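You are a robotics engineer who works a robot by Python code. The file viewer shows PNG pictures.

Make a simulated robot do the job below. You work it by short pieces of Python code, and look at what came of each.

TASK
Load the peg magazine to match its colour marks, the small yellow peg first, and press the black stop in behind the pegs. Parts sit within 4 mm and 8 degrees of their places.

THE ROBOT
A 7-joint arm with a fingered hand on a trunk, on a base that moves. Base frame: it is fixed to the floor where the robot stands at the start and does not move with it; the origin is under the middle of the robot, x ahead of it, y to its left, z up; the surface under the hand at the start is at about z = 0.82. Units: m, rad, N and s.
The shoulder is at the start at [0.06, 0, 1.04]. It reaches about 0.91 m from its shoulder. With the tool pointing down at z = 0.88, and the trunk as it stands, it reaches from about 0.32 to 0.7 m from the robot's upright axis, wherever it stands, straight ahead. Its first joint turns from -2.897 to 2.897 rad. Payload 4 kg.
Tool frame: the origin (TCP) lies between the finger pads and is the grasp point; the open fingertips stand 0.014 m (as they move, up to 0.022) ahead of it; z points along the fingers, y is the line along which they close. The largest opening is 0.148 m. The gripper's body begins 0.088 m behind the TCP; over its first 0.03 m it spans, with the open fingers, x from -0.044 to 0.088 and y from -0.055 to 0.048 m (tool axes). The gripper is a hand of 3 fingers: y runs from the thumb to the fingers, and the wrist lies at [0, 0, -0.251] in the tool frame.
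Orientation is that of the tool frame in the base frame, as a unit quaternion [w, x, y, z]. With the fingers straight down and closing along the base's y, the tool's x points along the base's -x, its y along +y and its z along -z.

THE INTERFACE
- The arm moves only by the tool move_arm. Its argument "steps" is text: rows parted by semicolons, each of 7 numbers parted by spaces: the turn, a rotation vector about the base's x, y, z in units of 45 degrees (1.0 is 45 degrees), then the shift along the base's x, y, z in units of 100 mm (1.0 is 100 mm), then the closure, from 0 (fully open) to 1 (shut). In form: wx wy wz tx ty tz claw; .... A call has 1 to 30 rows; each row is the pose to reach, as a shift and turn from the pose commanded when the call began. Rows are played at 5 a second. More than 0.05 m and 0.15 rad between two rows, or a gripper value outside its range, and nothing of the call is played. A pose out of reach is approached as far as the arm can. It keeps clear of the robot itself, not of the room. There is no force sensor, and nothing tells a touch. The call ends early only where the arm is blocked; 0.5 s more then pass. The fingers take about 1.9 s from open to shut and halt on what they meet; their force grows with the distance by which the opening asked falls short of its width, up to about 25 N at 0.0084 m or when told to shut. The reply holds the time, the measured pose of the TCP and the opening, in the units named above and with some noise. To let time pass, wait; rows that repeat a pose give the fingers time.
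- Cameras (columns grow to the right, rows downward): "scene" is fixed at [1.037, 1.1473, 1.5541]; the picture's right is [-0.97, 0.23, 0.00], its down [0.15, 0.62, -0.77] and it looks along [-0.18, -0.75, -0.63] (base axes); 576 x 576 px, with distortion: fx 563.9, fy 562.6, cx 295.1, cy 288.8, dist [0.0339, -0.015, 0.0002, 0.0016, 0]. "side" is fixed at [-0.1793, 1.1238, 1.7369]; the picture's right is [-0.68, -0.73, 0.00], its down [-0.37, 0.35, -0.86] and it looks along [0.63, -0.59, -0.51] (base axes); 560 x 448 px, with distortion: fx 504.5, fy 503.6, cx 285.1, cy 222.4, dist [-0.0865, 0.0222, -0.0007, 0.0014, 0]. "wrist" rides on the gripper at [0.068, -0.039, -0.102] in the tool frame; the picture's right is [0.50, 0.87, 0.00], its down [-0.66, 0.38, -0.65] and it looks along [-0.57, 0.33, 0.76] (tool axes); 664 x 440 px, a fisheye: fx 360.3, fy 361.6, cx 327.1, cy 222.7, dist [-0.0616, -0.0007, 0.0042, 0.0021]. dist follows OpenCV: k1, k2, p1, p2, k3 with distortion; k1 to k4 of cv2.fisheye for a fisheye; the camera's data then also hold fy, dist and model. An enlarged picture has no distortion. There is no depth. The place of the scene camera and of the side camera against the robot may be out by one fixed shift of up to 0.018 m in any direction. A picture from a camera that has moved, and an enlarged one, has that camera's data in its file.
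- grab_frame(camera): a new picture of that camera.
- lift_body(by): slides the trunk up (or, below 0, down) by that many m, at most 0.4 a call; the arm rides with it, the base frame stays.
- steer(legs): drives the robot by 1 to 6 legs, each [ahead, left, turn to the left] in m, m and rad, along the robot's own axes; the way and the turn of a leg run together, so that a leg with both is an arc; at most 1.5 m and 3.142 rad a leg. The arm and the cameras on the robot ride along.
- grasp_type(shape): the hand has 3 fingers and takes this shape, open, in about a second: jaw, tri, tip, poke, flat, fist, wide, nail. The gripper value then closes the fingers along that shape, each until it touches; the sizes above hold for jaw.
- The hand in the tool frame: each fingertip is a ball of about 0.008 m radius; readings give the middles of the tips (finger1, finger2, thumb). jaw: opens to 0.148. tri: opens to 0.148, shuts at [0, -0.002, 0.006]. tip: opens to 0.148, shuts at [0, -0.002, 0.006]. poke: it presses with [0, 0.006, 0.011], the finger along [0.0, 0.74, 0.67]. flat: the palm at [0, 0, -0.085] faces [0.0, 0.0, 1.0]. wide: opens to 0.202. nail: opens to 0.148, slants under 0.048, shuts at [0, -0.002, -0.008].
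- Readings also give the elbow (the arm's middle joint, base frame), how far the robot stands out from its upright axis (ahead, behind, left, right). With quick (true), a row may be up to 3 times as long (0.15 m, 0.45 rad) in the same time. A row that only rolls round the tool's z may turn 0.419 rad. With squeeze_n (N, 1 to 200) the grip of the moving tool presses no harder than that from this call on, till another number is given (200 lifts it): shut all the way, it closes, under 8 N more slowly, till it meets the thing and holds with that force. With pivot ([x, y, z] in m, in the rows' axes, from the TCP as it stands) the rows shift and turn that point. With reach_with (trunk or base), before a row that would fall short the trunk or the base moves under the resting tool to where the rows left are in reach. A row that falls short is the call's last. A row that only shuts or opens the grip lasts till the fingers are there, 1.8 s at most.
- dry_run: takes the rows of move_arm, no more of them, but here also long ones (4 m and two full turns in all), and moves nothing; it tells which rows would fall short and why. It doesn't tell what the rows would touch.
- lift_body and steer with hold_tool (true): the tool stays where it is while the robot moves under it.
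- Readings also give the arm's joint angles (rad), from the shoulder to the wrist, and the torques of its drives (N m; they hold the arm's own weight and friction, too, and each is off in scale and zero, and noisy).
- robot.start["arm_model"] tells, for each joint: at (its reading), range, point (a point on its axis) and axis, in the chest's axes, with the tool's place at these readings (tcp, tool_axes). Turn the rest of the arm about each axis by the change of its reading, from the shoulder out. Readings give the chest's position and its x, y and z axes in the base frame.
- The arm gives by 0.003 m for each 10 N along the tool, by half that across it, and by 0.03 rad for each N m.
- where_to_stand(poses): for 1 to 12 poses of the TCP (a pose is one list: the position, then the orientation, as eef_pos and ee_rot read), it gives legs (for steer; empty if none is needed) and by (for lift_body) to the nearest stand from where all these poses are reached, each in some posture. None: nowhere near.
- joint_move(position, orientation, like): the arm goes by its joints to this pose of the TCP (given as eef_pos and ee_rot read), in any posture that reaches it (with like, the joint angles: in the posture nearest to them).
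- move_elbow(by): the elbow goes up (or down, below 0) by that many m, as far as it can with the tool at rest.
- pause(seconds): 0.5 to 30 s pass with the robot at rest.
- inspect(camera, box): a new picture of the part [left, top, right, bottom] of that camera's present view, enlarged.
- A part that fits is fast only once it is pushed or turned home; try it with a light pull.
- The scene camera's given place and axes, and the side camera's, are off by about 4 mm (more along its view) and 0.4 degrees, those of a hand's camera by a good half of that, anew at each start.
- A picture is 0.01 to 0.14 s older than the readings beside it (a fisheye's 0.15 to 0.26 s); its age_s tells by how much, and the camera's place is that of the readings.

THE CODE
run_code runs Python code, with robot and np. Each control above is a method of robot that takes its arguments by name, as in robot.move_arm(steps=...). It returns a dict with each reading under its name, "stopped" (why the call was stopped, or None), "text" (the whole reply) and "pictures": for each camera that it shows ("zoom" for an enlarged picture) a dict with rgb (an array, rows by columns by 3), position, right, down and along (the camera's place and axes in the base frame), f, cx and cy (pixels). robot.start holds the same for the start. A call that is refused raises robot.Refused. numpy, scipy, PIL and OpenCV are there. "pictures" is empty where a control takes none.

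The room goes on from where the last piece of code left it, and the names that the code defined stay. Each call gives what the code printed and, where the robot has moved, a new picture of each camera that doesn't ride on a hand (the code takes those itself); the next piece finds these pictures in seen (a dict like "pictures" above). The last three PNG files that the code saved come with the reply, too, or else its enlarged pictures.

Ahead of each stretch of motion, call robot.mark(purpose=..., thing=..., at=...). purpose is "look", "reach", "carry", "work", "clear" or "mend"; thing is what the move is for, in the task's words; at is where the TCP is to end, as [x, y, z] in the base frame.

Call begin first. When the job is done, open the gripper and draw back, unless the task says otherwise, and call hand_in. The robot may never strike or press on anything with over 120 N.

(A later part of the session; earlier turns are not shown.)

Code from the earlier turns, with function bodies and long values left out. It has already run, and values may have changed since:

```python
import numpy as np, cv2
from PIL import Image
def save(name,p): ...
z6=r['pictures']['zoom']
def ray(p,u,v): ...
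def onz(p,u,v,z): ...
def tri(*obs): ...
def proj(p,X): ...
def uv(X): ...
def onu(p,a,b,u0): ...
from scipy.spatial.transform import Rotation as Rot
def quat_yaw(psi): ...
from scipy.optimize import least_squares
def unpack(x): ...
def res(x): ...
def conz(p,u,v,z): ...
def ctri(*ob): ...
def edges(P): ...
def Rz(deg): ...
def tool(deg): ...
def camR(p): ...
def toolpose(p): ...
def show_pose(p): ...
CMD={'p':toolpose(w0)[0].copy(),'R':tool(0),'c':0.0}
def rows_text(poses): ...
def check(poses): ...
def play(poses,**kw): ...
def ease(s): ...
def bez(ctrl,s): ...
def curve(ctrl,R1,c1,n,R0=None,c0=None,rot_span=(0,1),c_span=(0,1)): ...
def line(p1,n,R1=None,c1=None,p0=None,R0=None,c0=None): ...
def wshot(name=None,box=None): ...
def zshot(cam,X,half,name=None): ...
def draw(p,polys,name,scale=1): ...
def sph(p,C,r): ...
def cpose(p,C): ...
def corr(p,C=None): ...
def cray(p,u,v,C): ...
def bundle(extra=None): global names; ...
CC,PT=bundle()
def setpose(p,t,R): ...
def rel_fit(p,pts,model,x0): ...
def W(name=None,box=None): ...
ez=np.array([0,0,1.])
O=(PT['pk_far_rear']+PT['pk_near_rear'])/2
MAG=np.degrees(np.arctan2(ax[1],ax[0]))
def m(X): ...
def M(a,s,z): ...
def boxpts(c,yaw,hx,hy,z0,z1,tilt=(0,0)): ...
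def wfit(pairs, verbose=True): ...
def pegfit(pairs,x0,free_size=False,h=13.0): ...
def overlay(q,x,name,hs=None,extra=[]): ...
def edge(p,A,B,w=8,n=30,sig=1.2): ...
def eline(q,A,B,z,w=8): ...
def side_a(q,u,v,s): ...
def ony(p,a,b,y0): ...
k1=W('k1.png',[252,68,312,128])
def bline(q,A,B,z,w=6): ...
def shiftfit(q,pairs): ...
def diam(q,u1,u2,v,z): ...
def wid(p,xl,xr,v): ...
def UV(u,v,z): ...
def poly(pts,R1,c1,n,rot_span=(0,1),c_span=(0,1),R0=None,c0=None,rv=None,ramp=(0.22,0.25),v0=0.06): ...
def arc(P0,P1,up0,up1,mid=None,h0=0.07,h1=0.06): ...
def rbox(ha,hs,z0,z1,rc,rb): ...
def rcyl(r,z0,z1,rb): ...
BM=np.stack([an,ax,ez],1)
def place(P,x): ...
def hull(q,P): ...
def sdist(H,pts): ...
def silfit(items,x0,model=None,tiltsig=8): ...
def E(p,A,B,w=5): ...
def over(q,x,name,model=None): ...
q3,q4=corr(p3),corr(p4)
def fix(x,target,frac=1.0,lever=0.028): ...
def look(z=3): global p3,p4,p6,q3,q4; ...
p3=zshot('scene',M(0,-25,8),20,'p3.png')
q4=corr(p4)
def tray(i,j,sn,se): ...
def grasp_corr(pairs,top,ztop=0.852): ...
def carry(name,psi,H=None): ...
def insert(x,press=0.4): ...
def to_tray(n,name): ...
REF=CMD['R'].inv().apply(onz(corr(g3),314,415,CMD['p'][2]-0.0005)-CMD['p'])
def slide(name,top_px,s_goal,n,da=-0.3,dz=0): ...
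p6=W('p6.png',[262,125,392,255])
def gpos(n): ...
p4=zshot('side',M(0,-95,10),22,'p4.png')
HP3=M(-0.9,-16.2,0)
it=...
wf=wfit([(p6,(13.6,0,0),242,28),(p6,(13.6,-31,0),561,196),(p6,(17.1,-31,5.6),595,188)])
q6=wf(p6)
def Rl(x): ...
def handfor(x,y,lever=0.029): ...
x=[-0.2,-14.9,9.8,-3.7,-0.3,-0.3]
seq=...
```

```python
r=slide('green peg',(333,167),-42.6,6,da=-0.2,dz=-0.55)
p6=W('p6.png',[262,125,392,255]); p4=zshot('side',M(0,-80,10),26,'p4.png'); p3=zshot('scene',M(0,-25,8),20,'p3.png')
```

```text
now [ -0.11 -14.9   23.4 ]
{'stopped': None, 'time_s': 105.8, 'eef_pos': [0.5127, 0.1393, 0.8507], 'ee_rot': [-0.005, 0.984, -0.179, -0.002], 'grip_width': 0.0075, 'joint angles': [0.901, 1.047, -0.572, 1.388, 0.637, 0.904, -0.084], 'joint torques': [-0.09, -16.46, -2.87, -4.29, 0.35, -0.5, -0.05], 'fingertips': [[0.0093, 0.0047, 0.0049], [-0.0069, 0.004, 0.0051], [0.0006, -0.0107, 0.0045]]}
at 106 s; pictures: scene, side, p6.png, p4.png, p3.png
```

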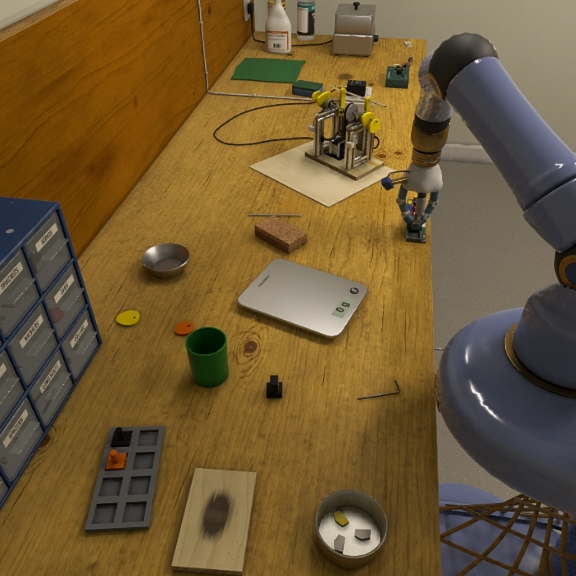

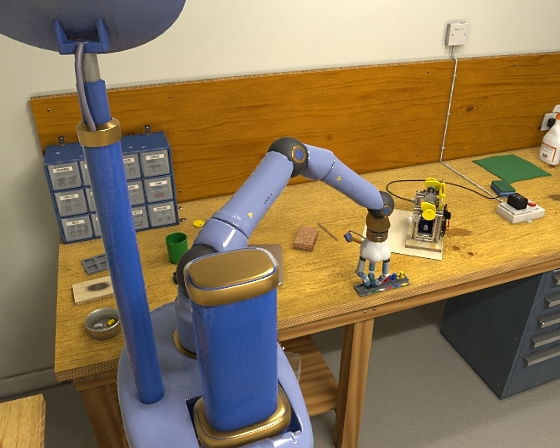

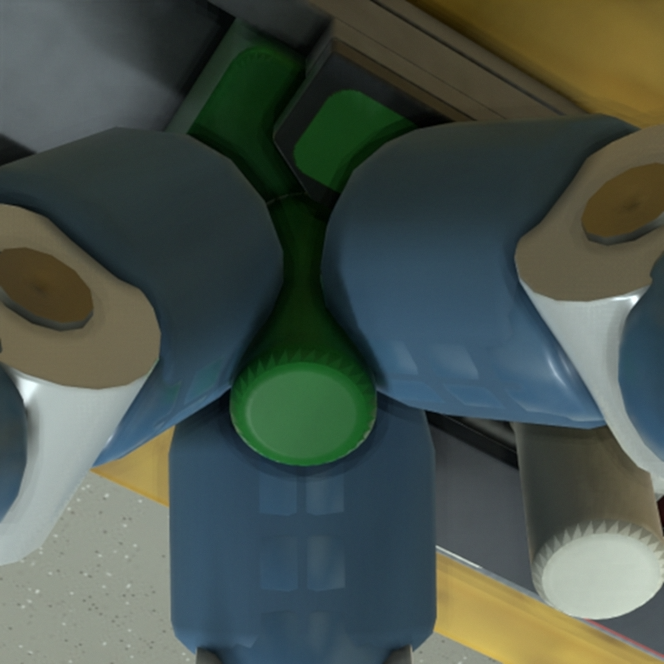

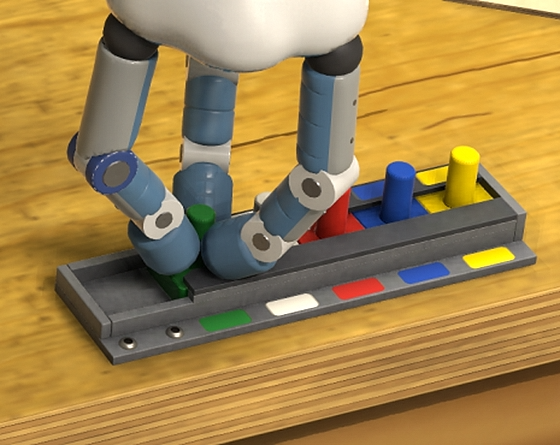

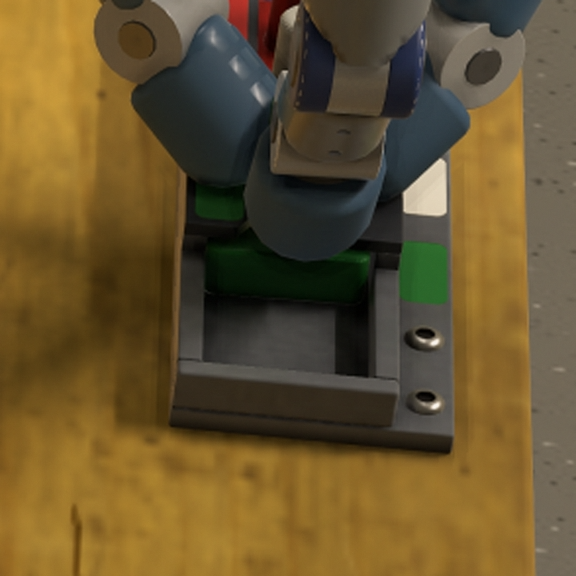

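```python
print('green',m(onz(corr(p4),202,213,O[2]+0.0234)))
s1=zshot('scene',PT['stop']-[0,0,0.015],16,'s1.png')
s2=zshot('scene',PT['orange']-[0,0,0.015],16,'s2.png')
k1b=dict(k1); im=np.clip((np.asarray(k1['rgb']).astype(float)/255)**0.55*255,0,255); k1b['rgb']=im; save('k1b.png',k1b)
im=np.clip((np.asarray(s1['rgb']).astype(float)/255)**0.55*255,0,255); Image.fromarray(im.astype(np.uint8)).save('s1.png')
```

```text
green [  0.52 -41.79  23.4 ]
at 106 s; pictures: s2.png, k1b.png, s1.png
```

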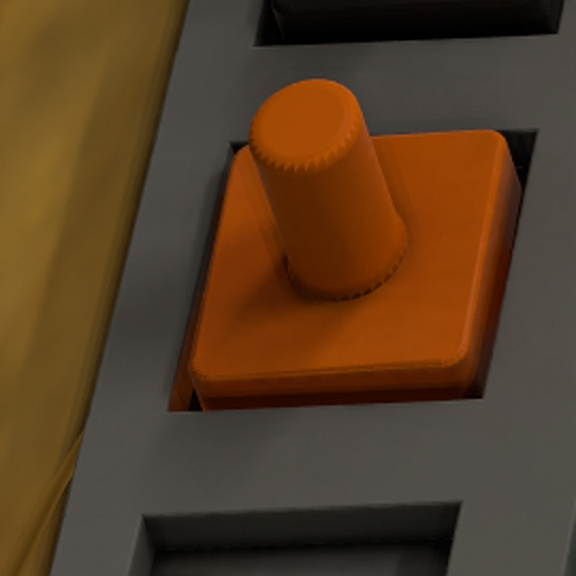

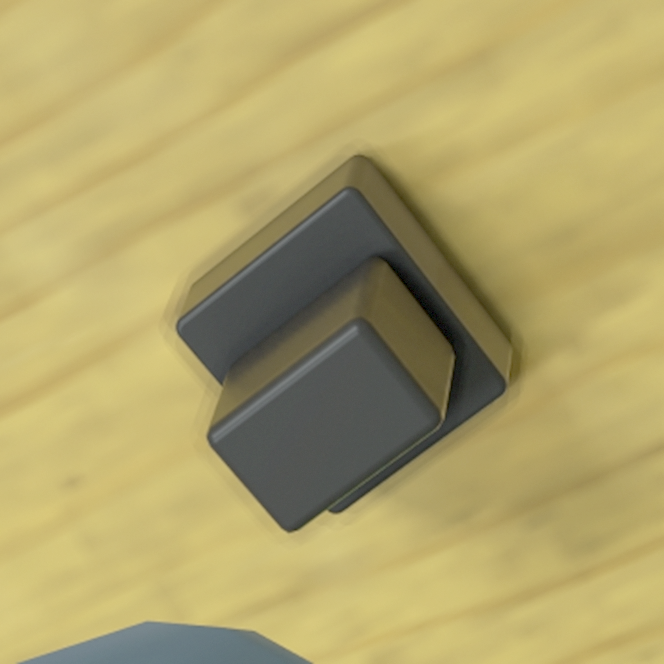

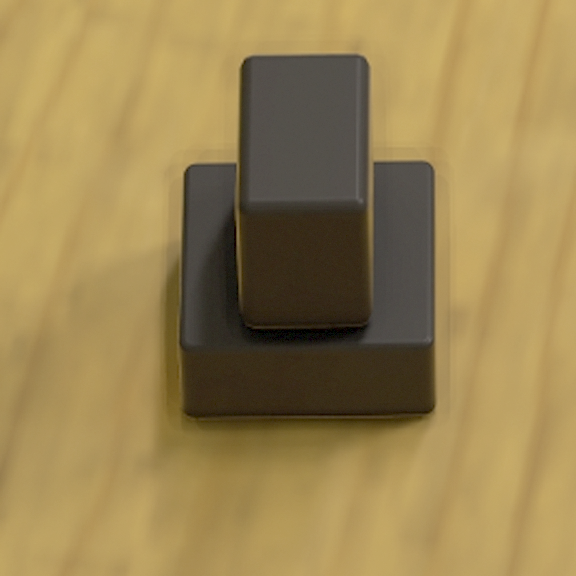

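```python
qs,qd,qk=corr(s1),corr(z6),corr(k1)
items=[(qs,'b',E(s1,(200,416),(420,414),5)),(qs,'b',E(s1,(183,178),(179,335),5)),(qs,'b',E(s1,(435,175),(437,335),5)),(qs,'b',E(s1,(194,164),(228,163),4)),(qs,'b',E(s1,(382,161),(422,160),4)),
(qs,'f',E(s1,(255,56),(355,54),4)),(qs,'f',E(s1,(240,70),(238,155),4)),(qs,'f',E(s1,(369,70),(371,155),4)),
(qd,'b',E(z6,(266,290),(328,269),4)),(qd,'b',E(z6,(231,251),(253,285),4)),(qd,'f',E(z6,(238,173),(290,156),4)),(qd,'f',E(z6,(301,159),(310,171),3)),(qd,'f',E(z6,(232,185),(235,208),3)),(qd,'f',E(z6,(314,182),(317,210),3)),
(qk,'b',E(k1,(202,280),(345,161),5)),(qk,'b',E(k1,(372,165),(505,335),5)),(qk,'b',E(k1,(500,400),(348,508),5)),(qk,'b',E(k1,(182,337),(214,379),4)),(qk,'f',E(k1,(213,447),(282,526),5)),(qk,'f',E(k1,(298,529),(322,515),4))]
def stopmodel(v): return {'b':rbox(v[0],v[1],0,v[2],1.0,0.95),'f':rbox(v[3],v[4],v[2]-2,v[5],1.0,0.95)}
c0=m(PT['stop'])
def rs(v):
    mod=stopmodel(v[4:10]); out=[v[10:13]/3]
    for q,part,pts in items:
        x=[v[0],v[1],v[2],v[3],0,0]; P=place(mod[part],x)
        if q is qk: P=P+v[10:13]/1000
        rng=(P[0]-q['position'])@q['along']; out.append(sdist(hull(q,P),np.array(pts,float))*rng/q['f']*1000/0.1)
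    return np.concatenate(out)
v0=np.r_[c0[0],c0[1],-10,11,13.4,12.5,11,6.7,10.5,31,0,0,0]
s=least_squares(rs,v0,jac=lambda x:np.stack([(rs(x+d)-rs(x-d))/0.04 for d in np.eye(13)*0.02],1)); print(s.x.round(2),np.abs(s.fun).max()*0.1, np.sqrt(np.diag(np.linalg.inv(s.jac.T@s.jac))).round(2))
SV=s.x.copy(); print('yaw',MAG+SV[3],'centre',M(*SV[:3]))
qo=corr(s2); a=E(s2,(232,175),(192,355),5); b=E(s2,(385,133),(485,130),4)
print('orange left',[onz(qo,*p,PT['orange'][2]-0.0207) for p in a],'tray pocket',edges([onz(qo,*p,0.8268) for p in [(168,411),(484,398),(539,128),(231,142)]]))
```

```text
[227.16 488.36 -10.12  10.7   13.57  12.99  12.21   6.81  10.82  31.9    0.53  -2.23   2.75] 0.5621964072471297 [0.04 0.04 0.09 0.12 0.04 0.07 0.18 0.04 0.04 0.11 0.12 0.27 0.69]
yaw 77.85592053506042 centre [0.9298 0.5411 0.8172]
orange left [array([1.197 , 0.6114, 0.8286]), array([1.1998, 0.631 , 0.8286])] tray pocket [(np.float64(29.4), np.float64(169.4)), (np.float64(29.4), np.float64(-100.3)), (np.float64(29.4), np.float64(-10.2)), (np.float64(29.2), np.float64(79.7))]
at 106 s; pictures: none, as the robot has not moved
```

```python
P=CMD['p'].copy(); GS=np.array([0.9305,0.5417,0.8480])
robot.mark(purpose='clear',thing='green peg',at=list(P+[0,0,0.03]))
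play([(P,CMD['R'],0.85)])
pa=poly(arc(P,GS,0.028,0.03,mid=None,h0=0.05,h1=0.06),tool(-192.3),0.76,21,rot_span=(0.2,0.8),c0=0.85,c_span=(0.25,0.55),v0=0.03,ramp=(0.25,0.3)); print(check(pa))
print([ (uv(p_).tolist()) for p_,_,_ in pa[::2]])
print(robot.dry_run(steps=rows_text(pa))['text'])
robot.mark(purpose='reach',thing='black stop',at=list(GS))
r=play(pa+[pa[-1]])
g3=W('g3.png',[247,105,407,265]); p4=zshot('side',M(0,-80,10),26,'p4.png'); s3=zshot('scene',PT['stop']+[0.02,0,0.02],55,'s3.png')
```

```text
{'stopped': None, 'time_s': 107.3, 'eef_pos': [0.5139, 0.1378, 0.8508], 'ee_rot': [-0.003, 0.984, -0.178, -0.002], 'grip_width': 0.0281, 'joint angles': [0.899, 1.047, -0.572, 1.389, 0.639, 0.901, -0.086], 'joint torques': [0.04, -16.15, -3.22, -3.43, 0.02, -0.11, 0.01], 'fingertips': [[0.0186, 0.011, 0.0047], [-0.0198, 0.0123, 0.0055], [0.0005, -0.019, 0.0044]]}
[np.float64(0.04267007708021455), 0.015329365565313384]
[[0.418, 0.328, 0.851], [0.418, 0.33, 0.881], [0.445, 0.392, 0.903], [0.478, 0.47, 0.913], [0.511, 0.549, 0.918], [0.544, 0.627, 0.919], [0.577, 0.706, 0.917], [0.61, 0.784, 0.91], [0.639, 0.852, 0.892], [0.644, 0.863, 0.857], [0.644, 0.863, 0.848]]
every row is in reach
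fingertips at the last pose, as now bent (base frame): [[0.947, 0.527, 0.843], [0.91, 0.534, 0.843], [0.935, 0.56, 0.843]]
{'stopped': None, 'time_s': 111.9, 'eef_pos': [0.9293, 0.5387, 0.8472], 'ee_rot': [-0.001, 0.994, -0.109, 0.0], 'grip_width': 0.0328, 'joint angles': [-0.407, 0.764, -0.492, 1.988, 0.674, 0.555, 0.862], 'joint torques': [0.59, -14.05, -2.49, -3.76, 0.11, -0.03, -0.06], 'fingertips': [[0.0219, 0.0131, 0.0058], [-0.0219, 0.0131, 0.0064], [-0.0004, -0.0257, 0.006]]}
at 112 s; pictures: scene, side, g3.png, p4.png, s3.png
```

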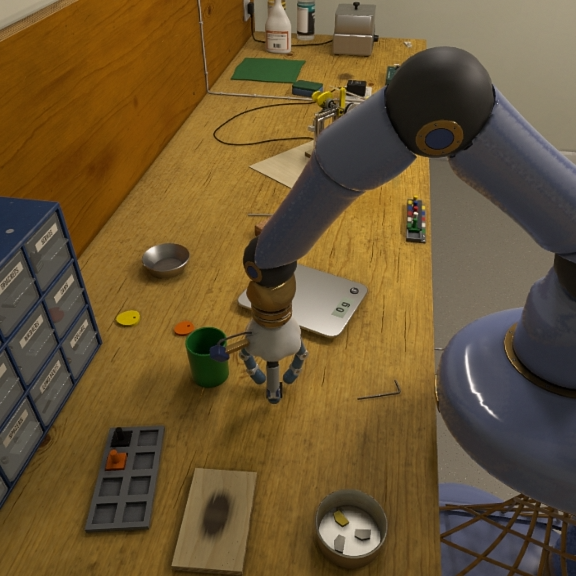

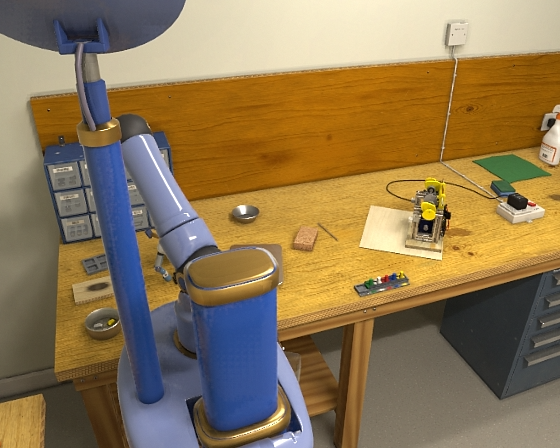

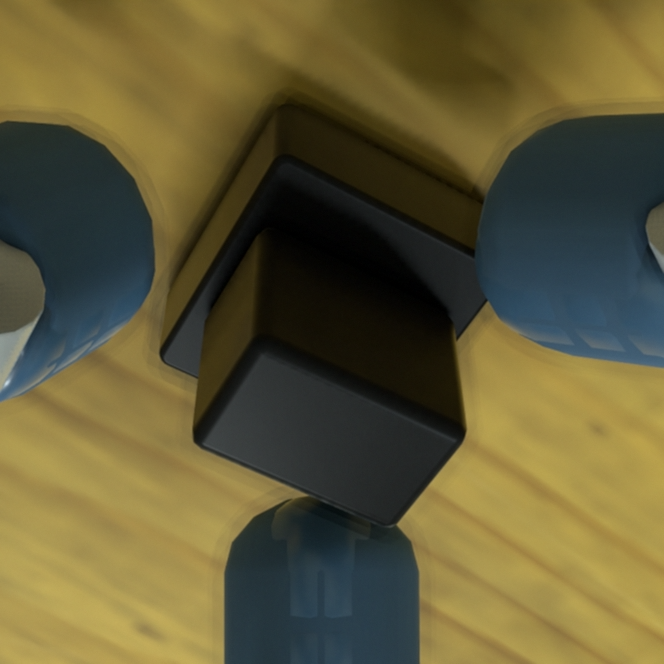

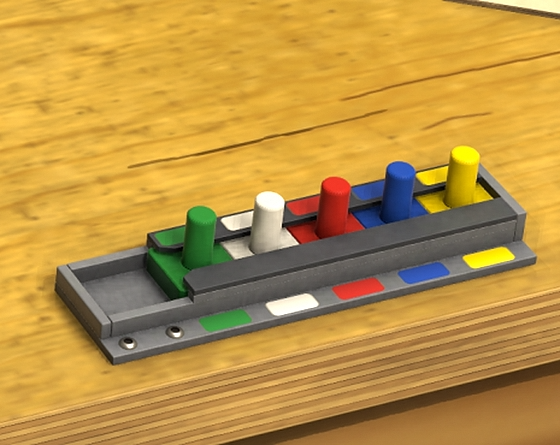

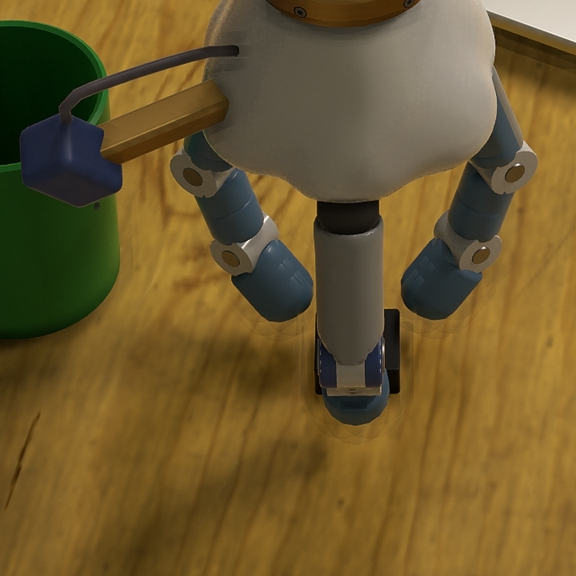

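```python
STOP=stopmodel([13.55,13.0,12.0,6.8,10.8,32.0])
qq=corr(g3)
it=[(qq,'b',E(g3,(300,105),(470,194),5)),(qq,'b',E(g3,(272,118),(176,283),5)),(qq,'b',E(g3,(166,365),(193,377),4)),(qq,'b',E(g3,(460,334),(484,303),4)),
    (qq,'f',E(g3,(204,449),(290,488),5)),(qq,'f',E(g3,(402,517),(460,445),5)),(qq,'f',E(g3,(199,385),(194,428),4)),(qq,'f',E(g3,(458,350),(465,420),4))]
x=silfit(it,[*m(np.array([0.9299,0.5388,0.817])),10.7,0,0],model=STOP,tiltsig=0.3)
top=place(np.array([[0,0,32.]]),x)[0]; rel=CMD['R'].inv().apply(top-CMD['p']); print('top in tool',rel,'ref',REF,'yaw',MAG+x[3])
over(qq,x,'g3o.png',STOP)
print([m(onz(corr(p4),*p,O[2]+0.0234)) for p in [(201,213),(269,199),(336,184),(400,169),(464,154)]])
```

```text
a,s,z,yaw,tilt_a,tilt_s [227.59 487.08  -9.29  10.91  -0.16  -0.12] sd [0.16 0.14 0.29 0.32 0.21 0.22] res mm [ 0.37  0.23 -0.24 -0.06  0.25  0.25 -0.04 -0.01  0.01  0.   -0.13 -0.07 -0.08 -0.16 -0.24 -0.13]
top in tool [-0.0004  0.002  -0.002 ] ref [-0.0008  0.0011  0.0005] yaw 78.05986392340998
[array([  0.64, -41.46,  23.4 ]), array([ -0.25, -67.58,  23.4 ]), array([ -0.51, -93.91,  23.4 ]), array([  -0.42, -119.52,   23.4 ]), array([  -0.32, -145.39,   23.4 ])]
at 112 s; pictures: g3o.png
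```

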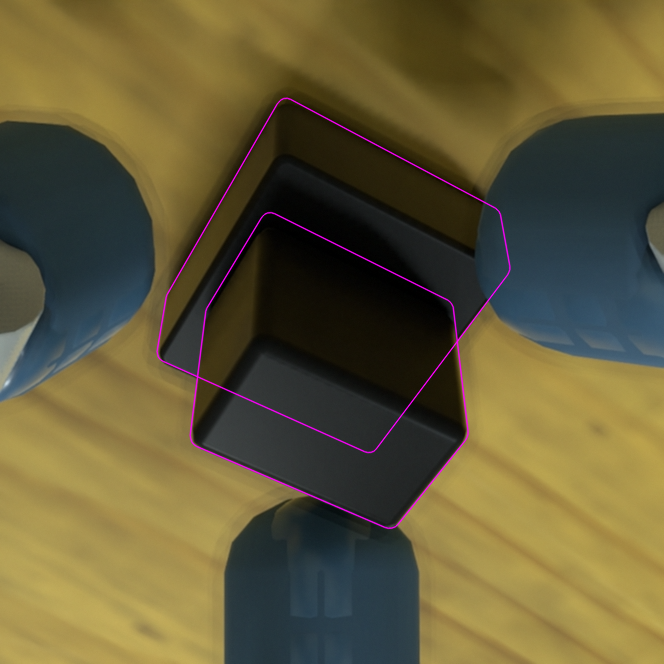

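```python
G=CMD['p']+CMD['R'].apply([0.0002,-0.0018,-0.0003])
r=play([(G,CMD['R'],0.78),(G,CMD['R'],0.80),(G,CMD['R'],1.0)],squeeze_n=12)
g4=W('g4.png',[247,105,407,265]); s3=zshot('scene',PT['stop']+[0,0,0.0],30,'s3.png')
```

```text
{'stopped': None, 'time_s': 113.9, 'eef_pos': [0.9311, 0.542, 0.8476], 'ee_rot': [-0.001, 0.994, -0.108, 0.0], 'grip_width': 0.0133, 'joint angles': [-0.412, 0.763, -0.49, 1.991, 0.675, 0.552, 0.866], 'joint torques': [0.22, -14.37, -2.72, -3.53, 0.04, 0.05, -0.01], 'fingertips': [[0.0131, 0.0069, 0.0054], [-0.0124, 0.0061, 0.0043], [-0.0004, -0.0115, 0.0047]]}
at 114 s; pictures: scene, side, g4.png, s3.png
```

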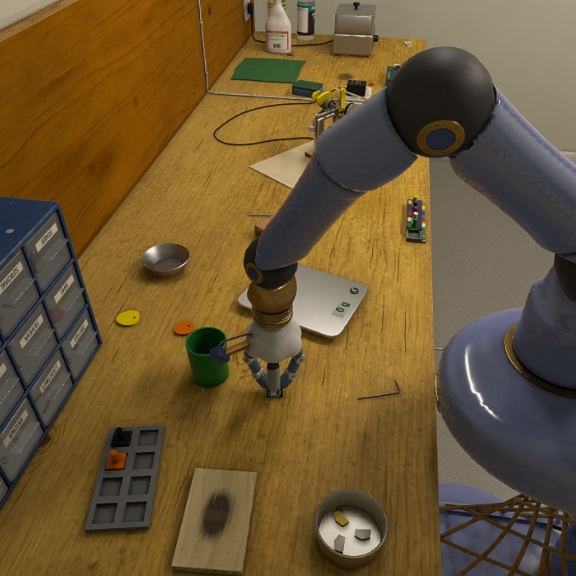

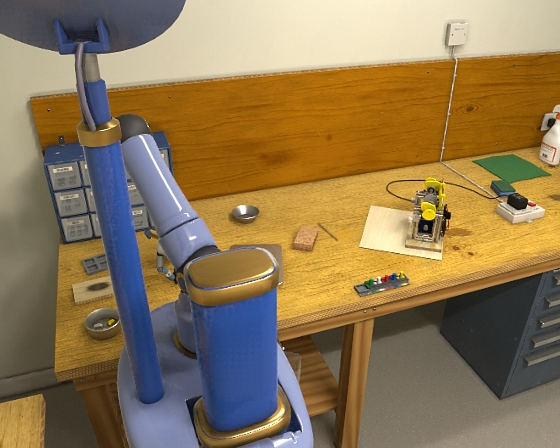

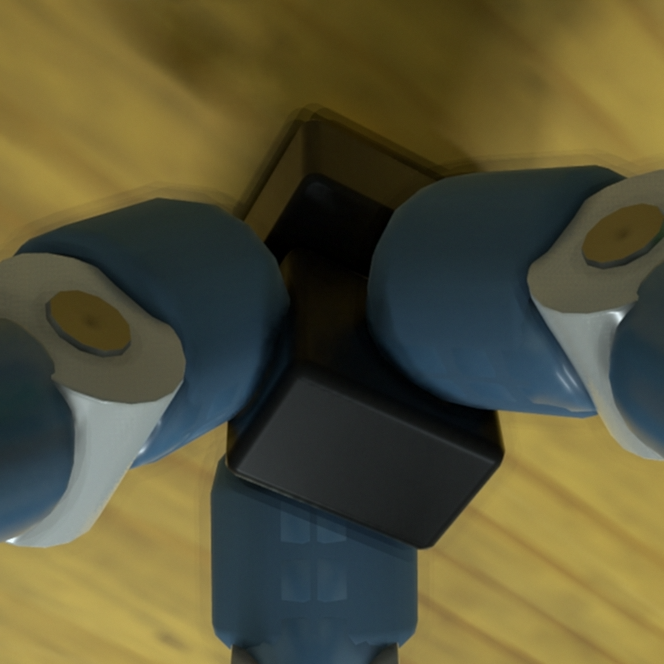

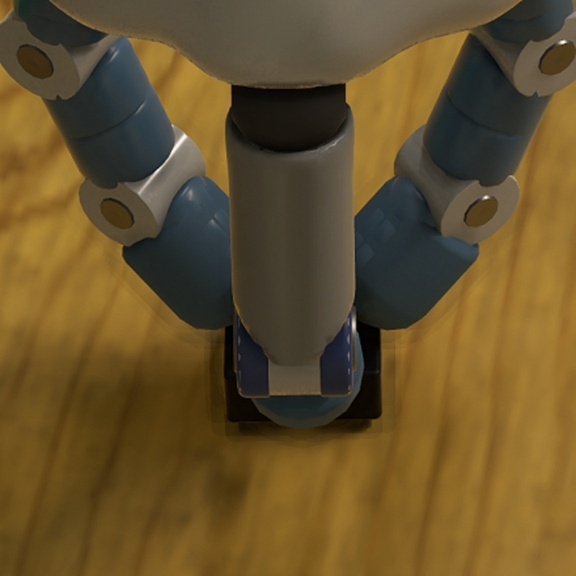

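```python
HS=M(-0.8,-10.8,0); HS[2]=0.8665
pa=poly(arc(CMD['p'],HS,0.025,0.012,mid=None,h0=0.06,h1=0.05),tool(-203.1),1.0,20,rot_span=(0.25,0.85),v0=0.03,ramp=(0.25,0.3)); print(check(pa))
robot.mark(purpose='carry',thing='black stop',at=[float(HS[0]),float(HS[1]),0.858])
r=play(pa+[pa[-1]])
def bright(p,name,g=0.55):
    im=np.clip((np.asarray(p['rgb']).astype(float)/255)**g*255,0,255); Image.fromarray(im.astype(np.uint8)).save(name); return im
def look2():
    global p3,p4,p6,q3,q4
    p6=W(None,[247,85,407,245]); p3=zshot('scene',M(0,-5,8),16); p4=zshot('side',M(0,-12,10),16)
    for p,n in((p6,'p6.png'),(p3,'p3.png'),(p4,'p4.png')): p['rgb']=bright(p,n)
    q3,q4=corr(p3),corr(p4)
look2()
```

```text
[np.float64(0.04141116971583262), 0.02105303410218156]
{'stopped': None, 'time_s': 118.4, 'eef_pos': [0.5262, 0.1687, 0.8666], 'ee_rot': [0.0, 0.98, -0.201, -0.001], 'grip_width': 0.013, 'joint angles': [0.827, 0.946, -0.593, 1.562, 0.651, 0.841, -0.068], 'joint torques': [0.55, -16.83, -3.66, -4.71, 0.07, 0.07, -0.02], 'fingertips': [[0.0124, 0.0079, 0.0051], [-0.0124, 0.0061, 0.0043], [-0.0003, -0.011, 0.0046]]}
at 118 s; pictures: scene, side, p6.png, p3.png, p4.png
```

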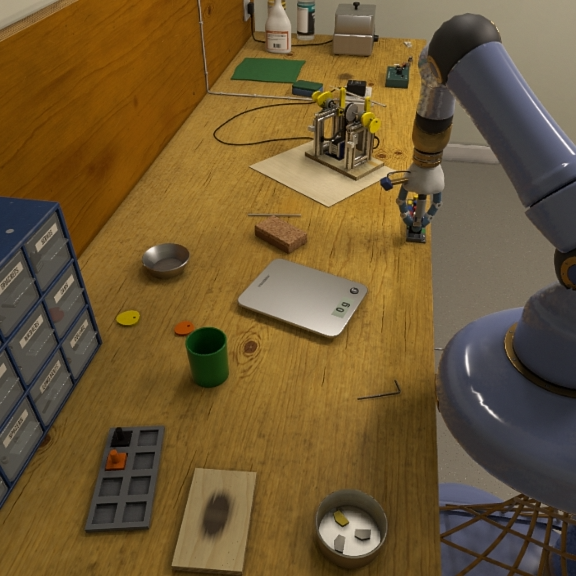

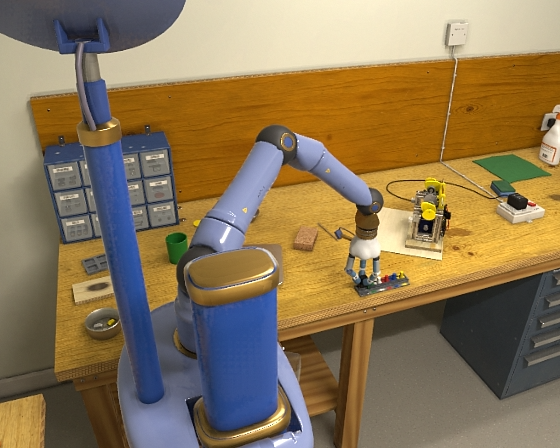

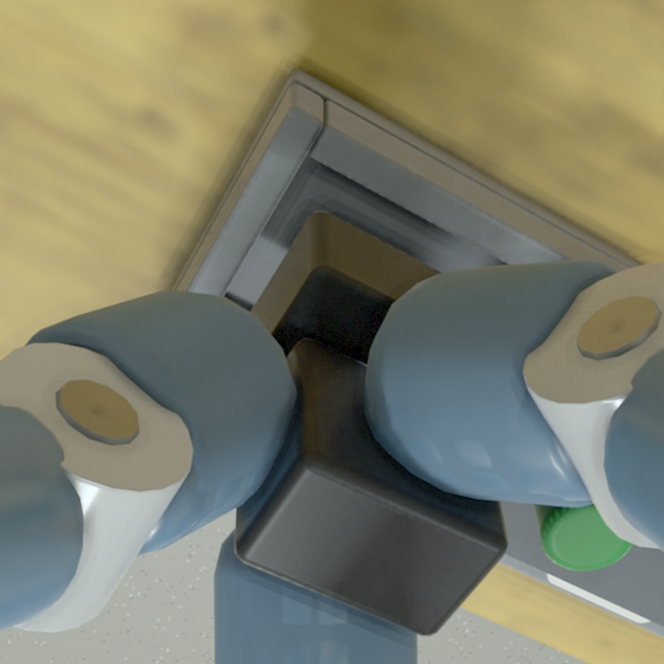

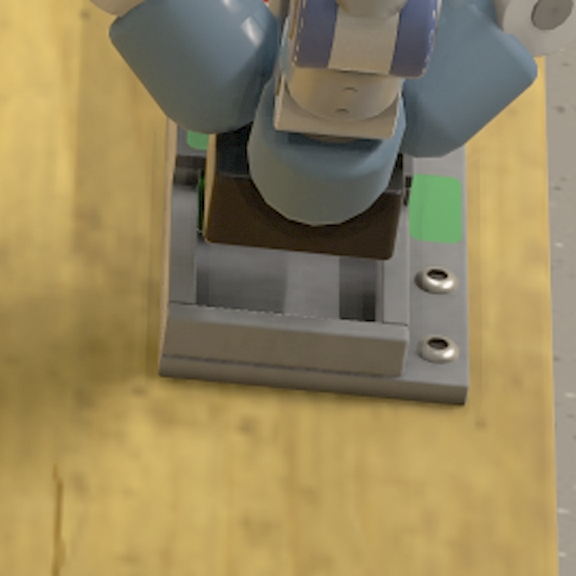

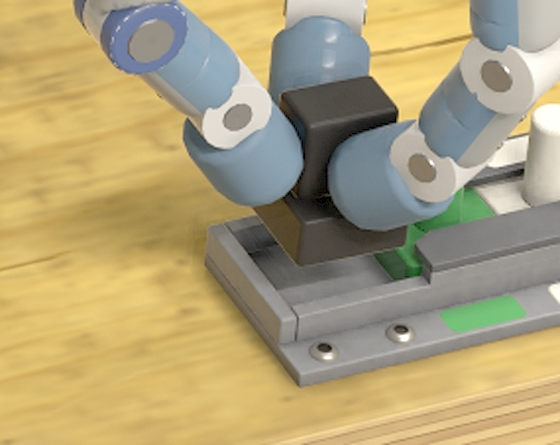

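```python
it=[(q3,'b',E(p3,(218,243),(378,258),4)),(q3,'b',E(p3,(203,228),(207,150),4)),(q3,'b',E(p3,(395,248),(401,205),4)),
    (q4,'b',E(p4,(310,264),(398,246),4)),(q4,'b',E(p4,(258,214),(294,258),4)),(q4,'f',E(p4,(290,92),(362,77),4)),(q4,'f',E(p4,(374,82),(393,104),3))]
x=silfit(it,[0,-14,8,0,0,0],model=STOP,tiltsig=3)
wf=wfit([(p6,(13.6,0,0),309,155),(p6,(17.1,3.6,0),291,107),(p6,(17.1,0,0),326,124)])
q6=wf(p6)
print('far wall');eline(q6,(325,165),(480,254),0,4);print('rear wall');eline(q6,(300,166),(226,286),0,4)
print('stop far');eline(q6,(335,215),(430,266),x[2],4);print('stop rear');eline(q6,(305,220),(256,302),x[2],4)
itw=[(q6,'b',E(p6,(335,215),(430,266),4)),(q6,'b',E(p6,(305,220),(256,302),4)),(q6,'f',E(p6,(250,564),(410,631),4)),(q6,'f',E(p6,(440,627),(500,555),4))]
xw=silfit(itw,x,model=STOP,tiltsig=3)
over(q3,x,'p3.png',STOP);over(q4,x,'p4.png',STOP);over(q6,x,'p6.png',STOP)
```

```text
rough edge (258, 214) (294, 258) 1.04
a,s,z,yaw,tilt_a,tilt_s [  0.11 -13.71   9.35  -0.71   2.05  -0.56] sd [0.09 0.19 0.13 0.37 0.51 0.45] res mm [-0.1  -0.26  0.09  0.01  0.03 -0.04 -0.34  0.19  0.04 -0.19 -0.28 -0.07 -0.25 -0.14]
wfit [-0.0001  0.0016 -0.0046  0.0005 -0.0008 -0.0015] 2.8203953632001966
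far wall
[325.2 164.7] [482.  250.5] 0.13 -> [13.47 -2.09] [ 13.39 -21.34] ang -0.24
rear wall
[300.2 166.1] [227.1 286.7] 0.31 -> [12.08  0.05] [-3.86  0.32] ang -0.97
stop far
[334.7 215.5] [430. 266.] 0.27 -> [13.01 -3.43] [ 13.  -14.4] ang -0.05
stop rear
[305.9 220.5] [256. 302.] 0.15 -> [11.16 -1.24] [ 0.84 -1.16] ang -0.44
a,s,z,yaw,tilt_a,tilt_s [ -1.33 -14.48   6.12  -0.16   2.45  -1.34] sd [0.29 0.18 0.79 0.61 0.85 0.9 ] res mm [ 0.12 -0.12 -0.01 -0.    0.11 -0.1   0.   -0.01]
at 118 s; pictures: p3.png, p4.png, p6.png
```

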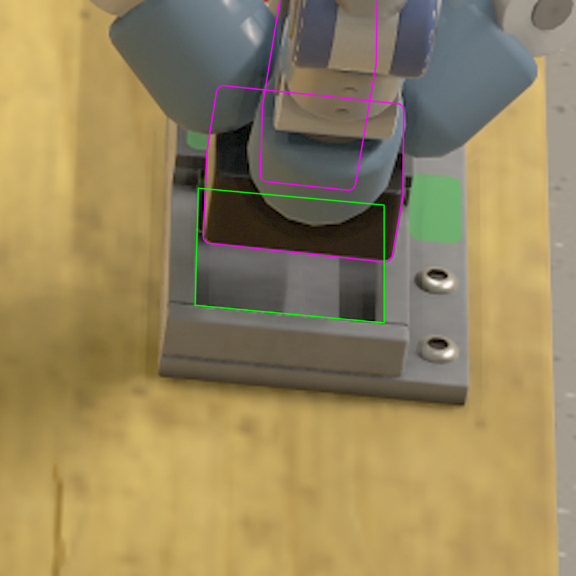

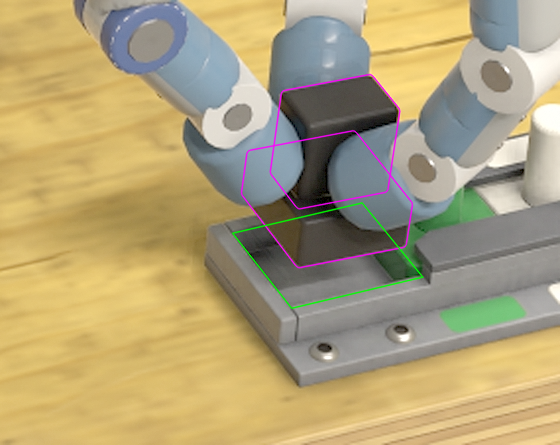

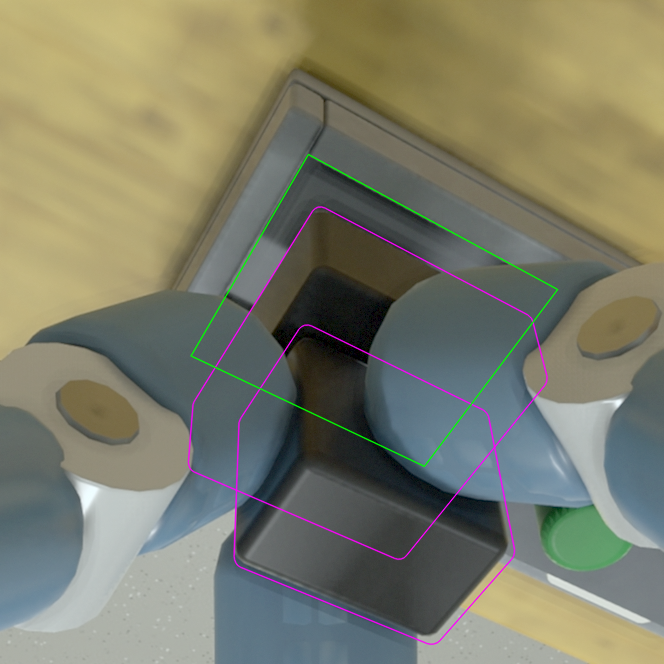

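```python
x=[0.1,-13.9,9.3,-0.5,2.2,-0.7]
def handfor(x,y,arm_local=(0,0.0044,0.031)):
    arm=Rl(x).apply(BM@np.array(arm_local)); Rc=Rl(y)*Rl(x).inv()
    return CMD['p']-arm+BM@(np.array(y[:3],float)-np.array(x[:3]))/1000+Rc.apply(arm), Rc*CMD['R']
seq=[(-0.3,-14.2,6.8,0,1.1,1.0),(-0.6,-14.4,3.2,0,0,2.7),(-0.6,-14.5,0.4,0,0,3.2),(0.3,-14.5,-0.6,0,0,3.2),(1.3,-14.5,-1.0,0,0,3.0),(1.2,-14.5,-2.0,0,0,1.8)]
poses=[(*handfor(x,y),1.0) for y in seq]; X0=(x,CMD['p'].copy(),CMD['R'])
r=play(poses+[poses[-1]]); look2(); print(CMD['p'])
```

```text
{'stopped': None, 'time_s': 119.8, 'eef_pos': [0.5285, 0.1693, 0.8551], 'ee_rot': [0.012, 0.98, -0.197, -0.026], 'grip_width': 0.012, 'joint angles': [0.782, 0.969, -0.611, 1.578, 0.637, 0.787, -0.037], 'joint torques': [-0.81, -16.35, -2.49, -4.26, 0.39, -0.08, 0.02], 'fingertips': [[0.0121, 0.0077, 0.0047], [-0.0117, 0.0077, 0.0058], [-0.0003, -0.011, 0.0046]]}
[0.5284 0.1692 0.855 ]
at 120 s; pictures: scene, side, p6.png, p3.png, p4.png
```

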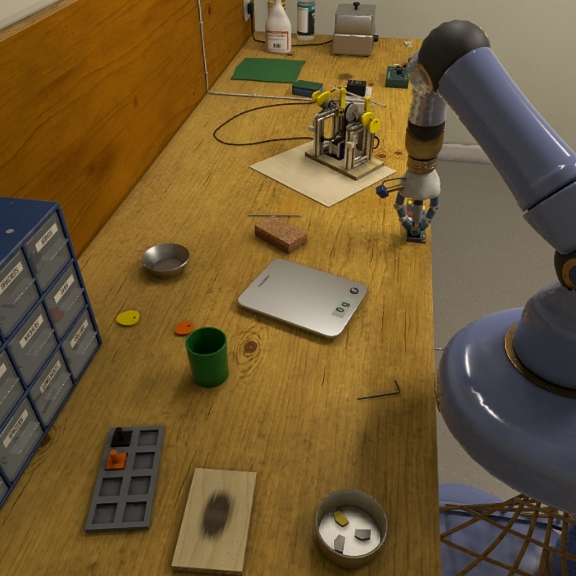

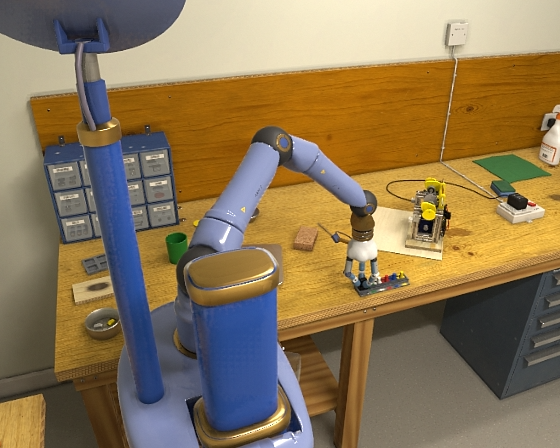

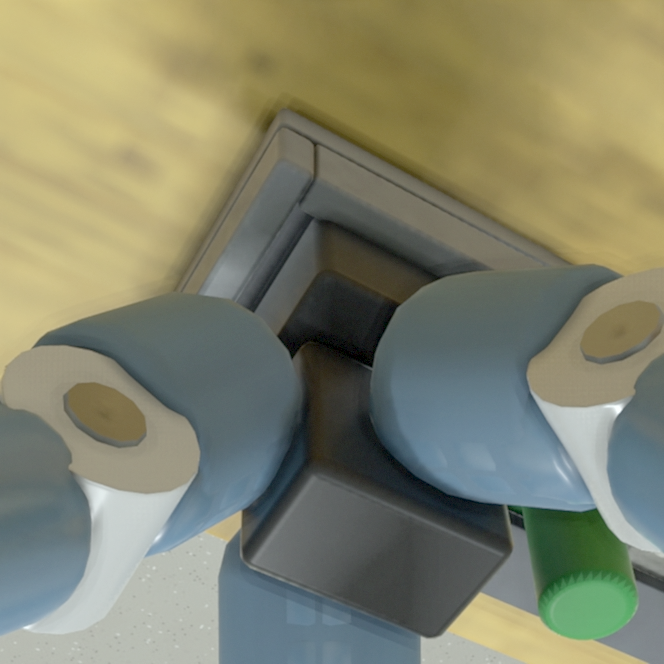

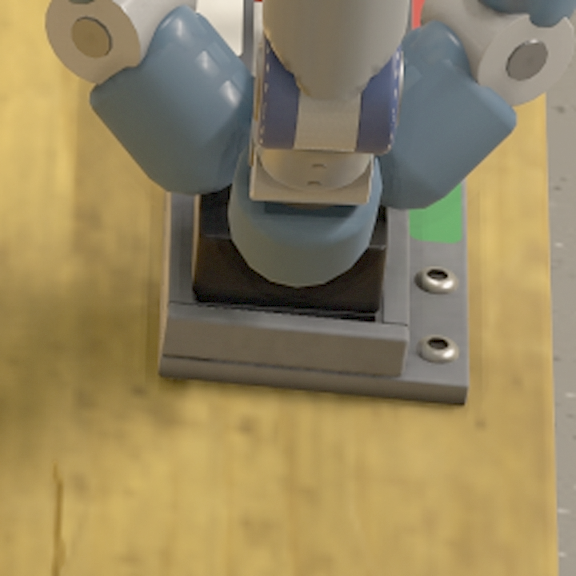

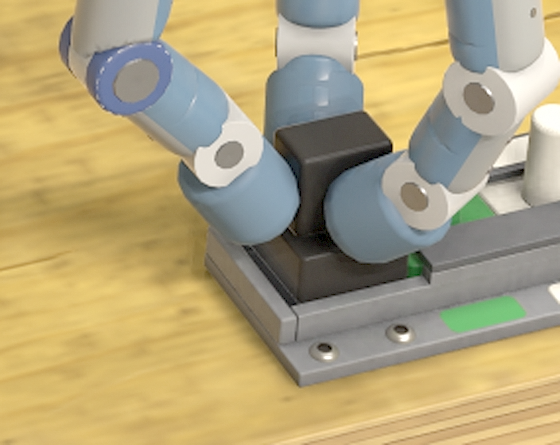

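```python
it=[(q3,'b',E(p3,(210,302),(365,313),3)),(q3,'b',E(p3,(193,285),(199,205),3)),(q3,'b',E(p3,(381,300),(386,255),3)),
    (q4,'f',E(p4,(283,128),(356,112),4)),(q4,'f',E(p4,(368,117),(387,139),3))]
x=silfit(it,[0,-14,-1,0,0,1],model=STOP,tiltsig=3)
over(q3,x,'p3.png',STOP);over(q4,x,'p4.png',STOP)
p7=W(None,[295,115,355,175]); bright(p7,'p7.png')
```

```text
a,s,z,yaw,tilt_a,tilt_s [ -0.28 -16.44  -1.19  -2.89  -3.08   3.54] sd [0.43 0.63 0.18 1.64 1.22 1.48] res mm [-0.09 -0.26 -0.18  0.07 -0.17 -0.05  0.01 -0.2  -0.24 -0.02]
at 120 s; pictures: p3.png, p4.png, p7.png
```

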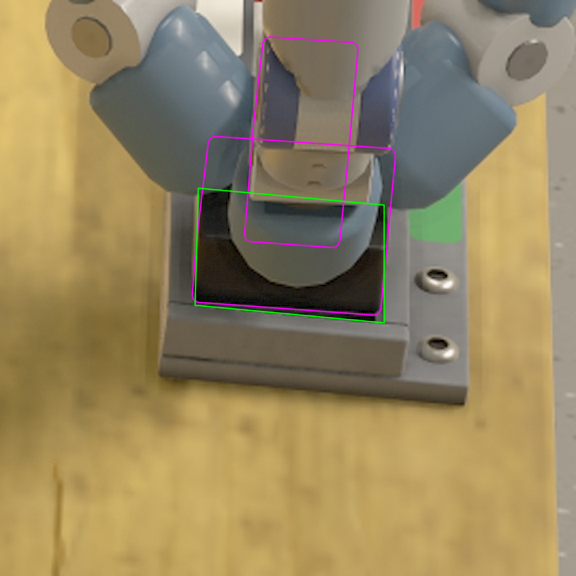

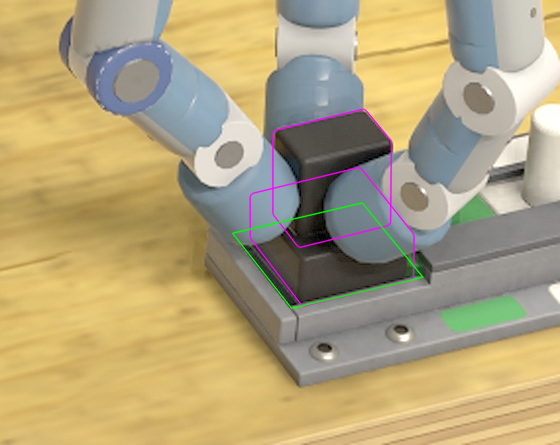

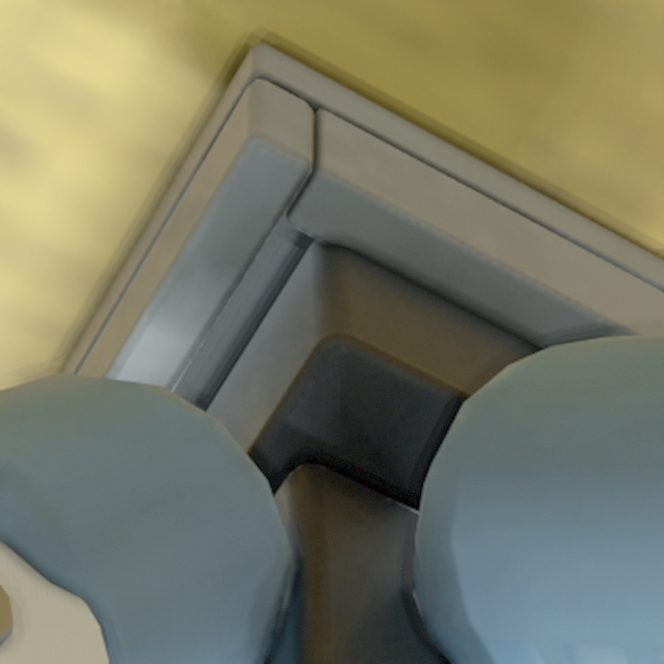

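```python
def handfor0(y,arm_local=(0,0.0044,0.031)):
    x,p0,R0=X0; arm=Rl(x).apply(BM@np.array(arm_local)); Rc=Rl(y)*Rl(x).inv()
    return p0-arm+BM@(np.array(y[:3],float)-np.array(x[:3]))/1000+Rc.apply(arm), Rc*R0
seq=[(0.9,-14.4,-3.2,0,0,1.0),(0.6,-14.3,-5.0,0,0,0.3),(0.4,-14.2,-7.0,0,0,0),(0.4,-14.2,-8.5,0,0,0),(0.4,-14.2,-9.5,0,0,0)]
poses=[(*handfor0(y),1.0) for y in seq]
robot.mark(purpose='work',thing='black stop',at=list(poses[2][0]))
r=play(poses+[poses[-1]],squeeze_n=25); look2(); print(CMD['p'])
```

```text
{'stopped': None, 'time_s': 121.1, 'eef_pos': [0.5278, 0.1686, 0.8528], 'ee_rot': [0.02, 0.98, -0.196, -0.01], 'grip_width': 0.0133, 'joint angles': [0.812, 0.951, -0.583, 1.604, 0.663, 0.754, -0.08], 'joint torques': [-0.96, -9.07, 0.35, -0.81, 0.37, 0.6, 0.0], 'fingertips': [[0.0125, 0.0077, 0.0034], [-0.0112, 0.0064, 0.0051], [0.0, -0.0099, 0.0038]]}
[0.5269 0.1702 0.8476]
at 121 s; pictures: scene, side, p6.png, p3.png, p4.png
```

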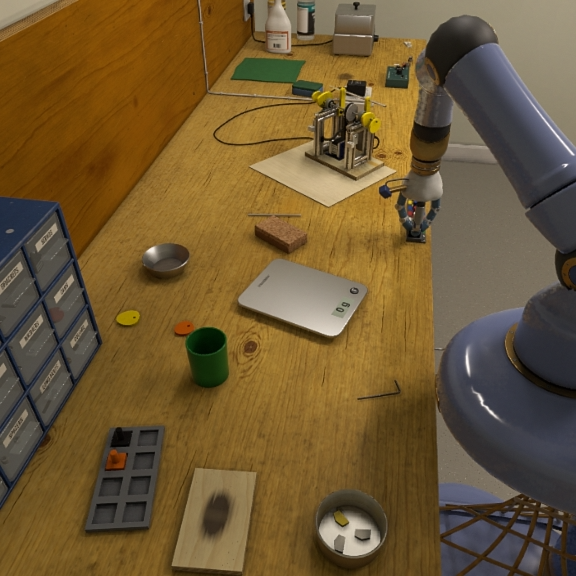

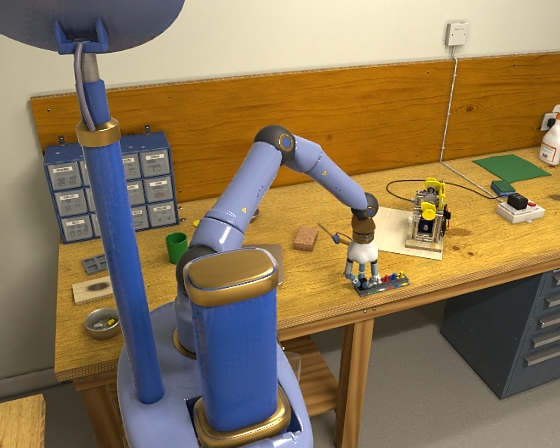

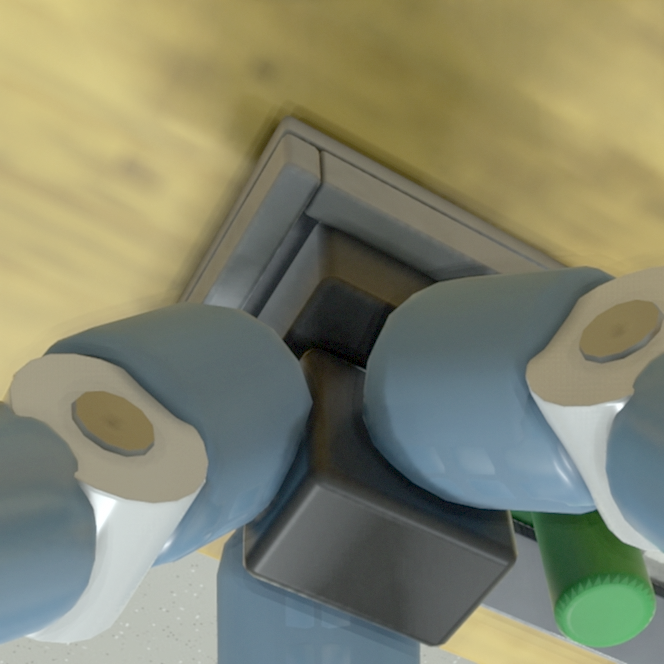

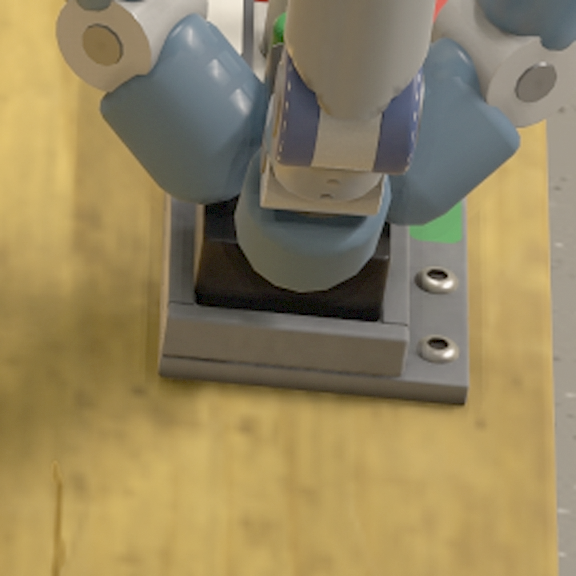

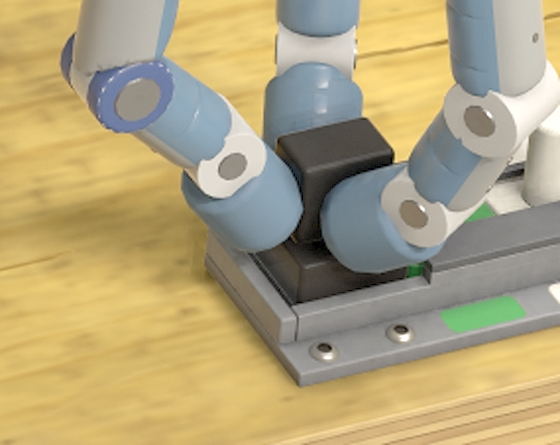

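```python
P0=CMD['p'].copy()
r=play([(P0-0.001*k*ez,CMD['R'],1.0) for k in (1.5,3,4.5,4.5)]); look2(); print(CMD['p'])
```

```text
{'stopped': None, 'time_s': 122.0, 'eef_pos': [0.5258, 0.1687, 0.854], 'ee_rot': [0.021, 0.98, -0.196, -0.01], 'grip_width': 0.0143, 'joint angles': [0.815, 0.956, -0.581, 1.599, 0.663, 0.754, -0.08], 'joint torques': [-0.68, -4.85, 1.53, 0.94, 0.37, 0.34, 0.04], 'fingertips': [[0.0114, 0.0058, 0.0041], [-0.0111, 0.0052, 0.0038], [0.0, -0.0099, 0.0038]]}
[0.5269 0.1702 0.8431]
at 122 s; pictures: scene, side, p6.png, p3.png, p4.png
```

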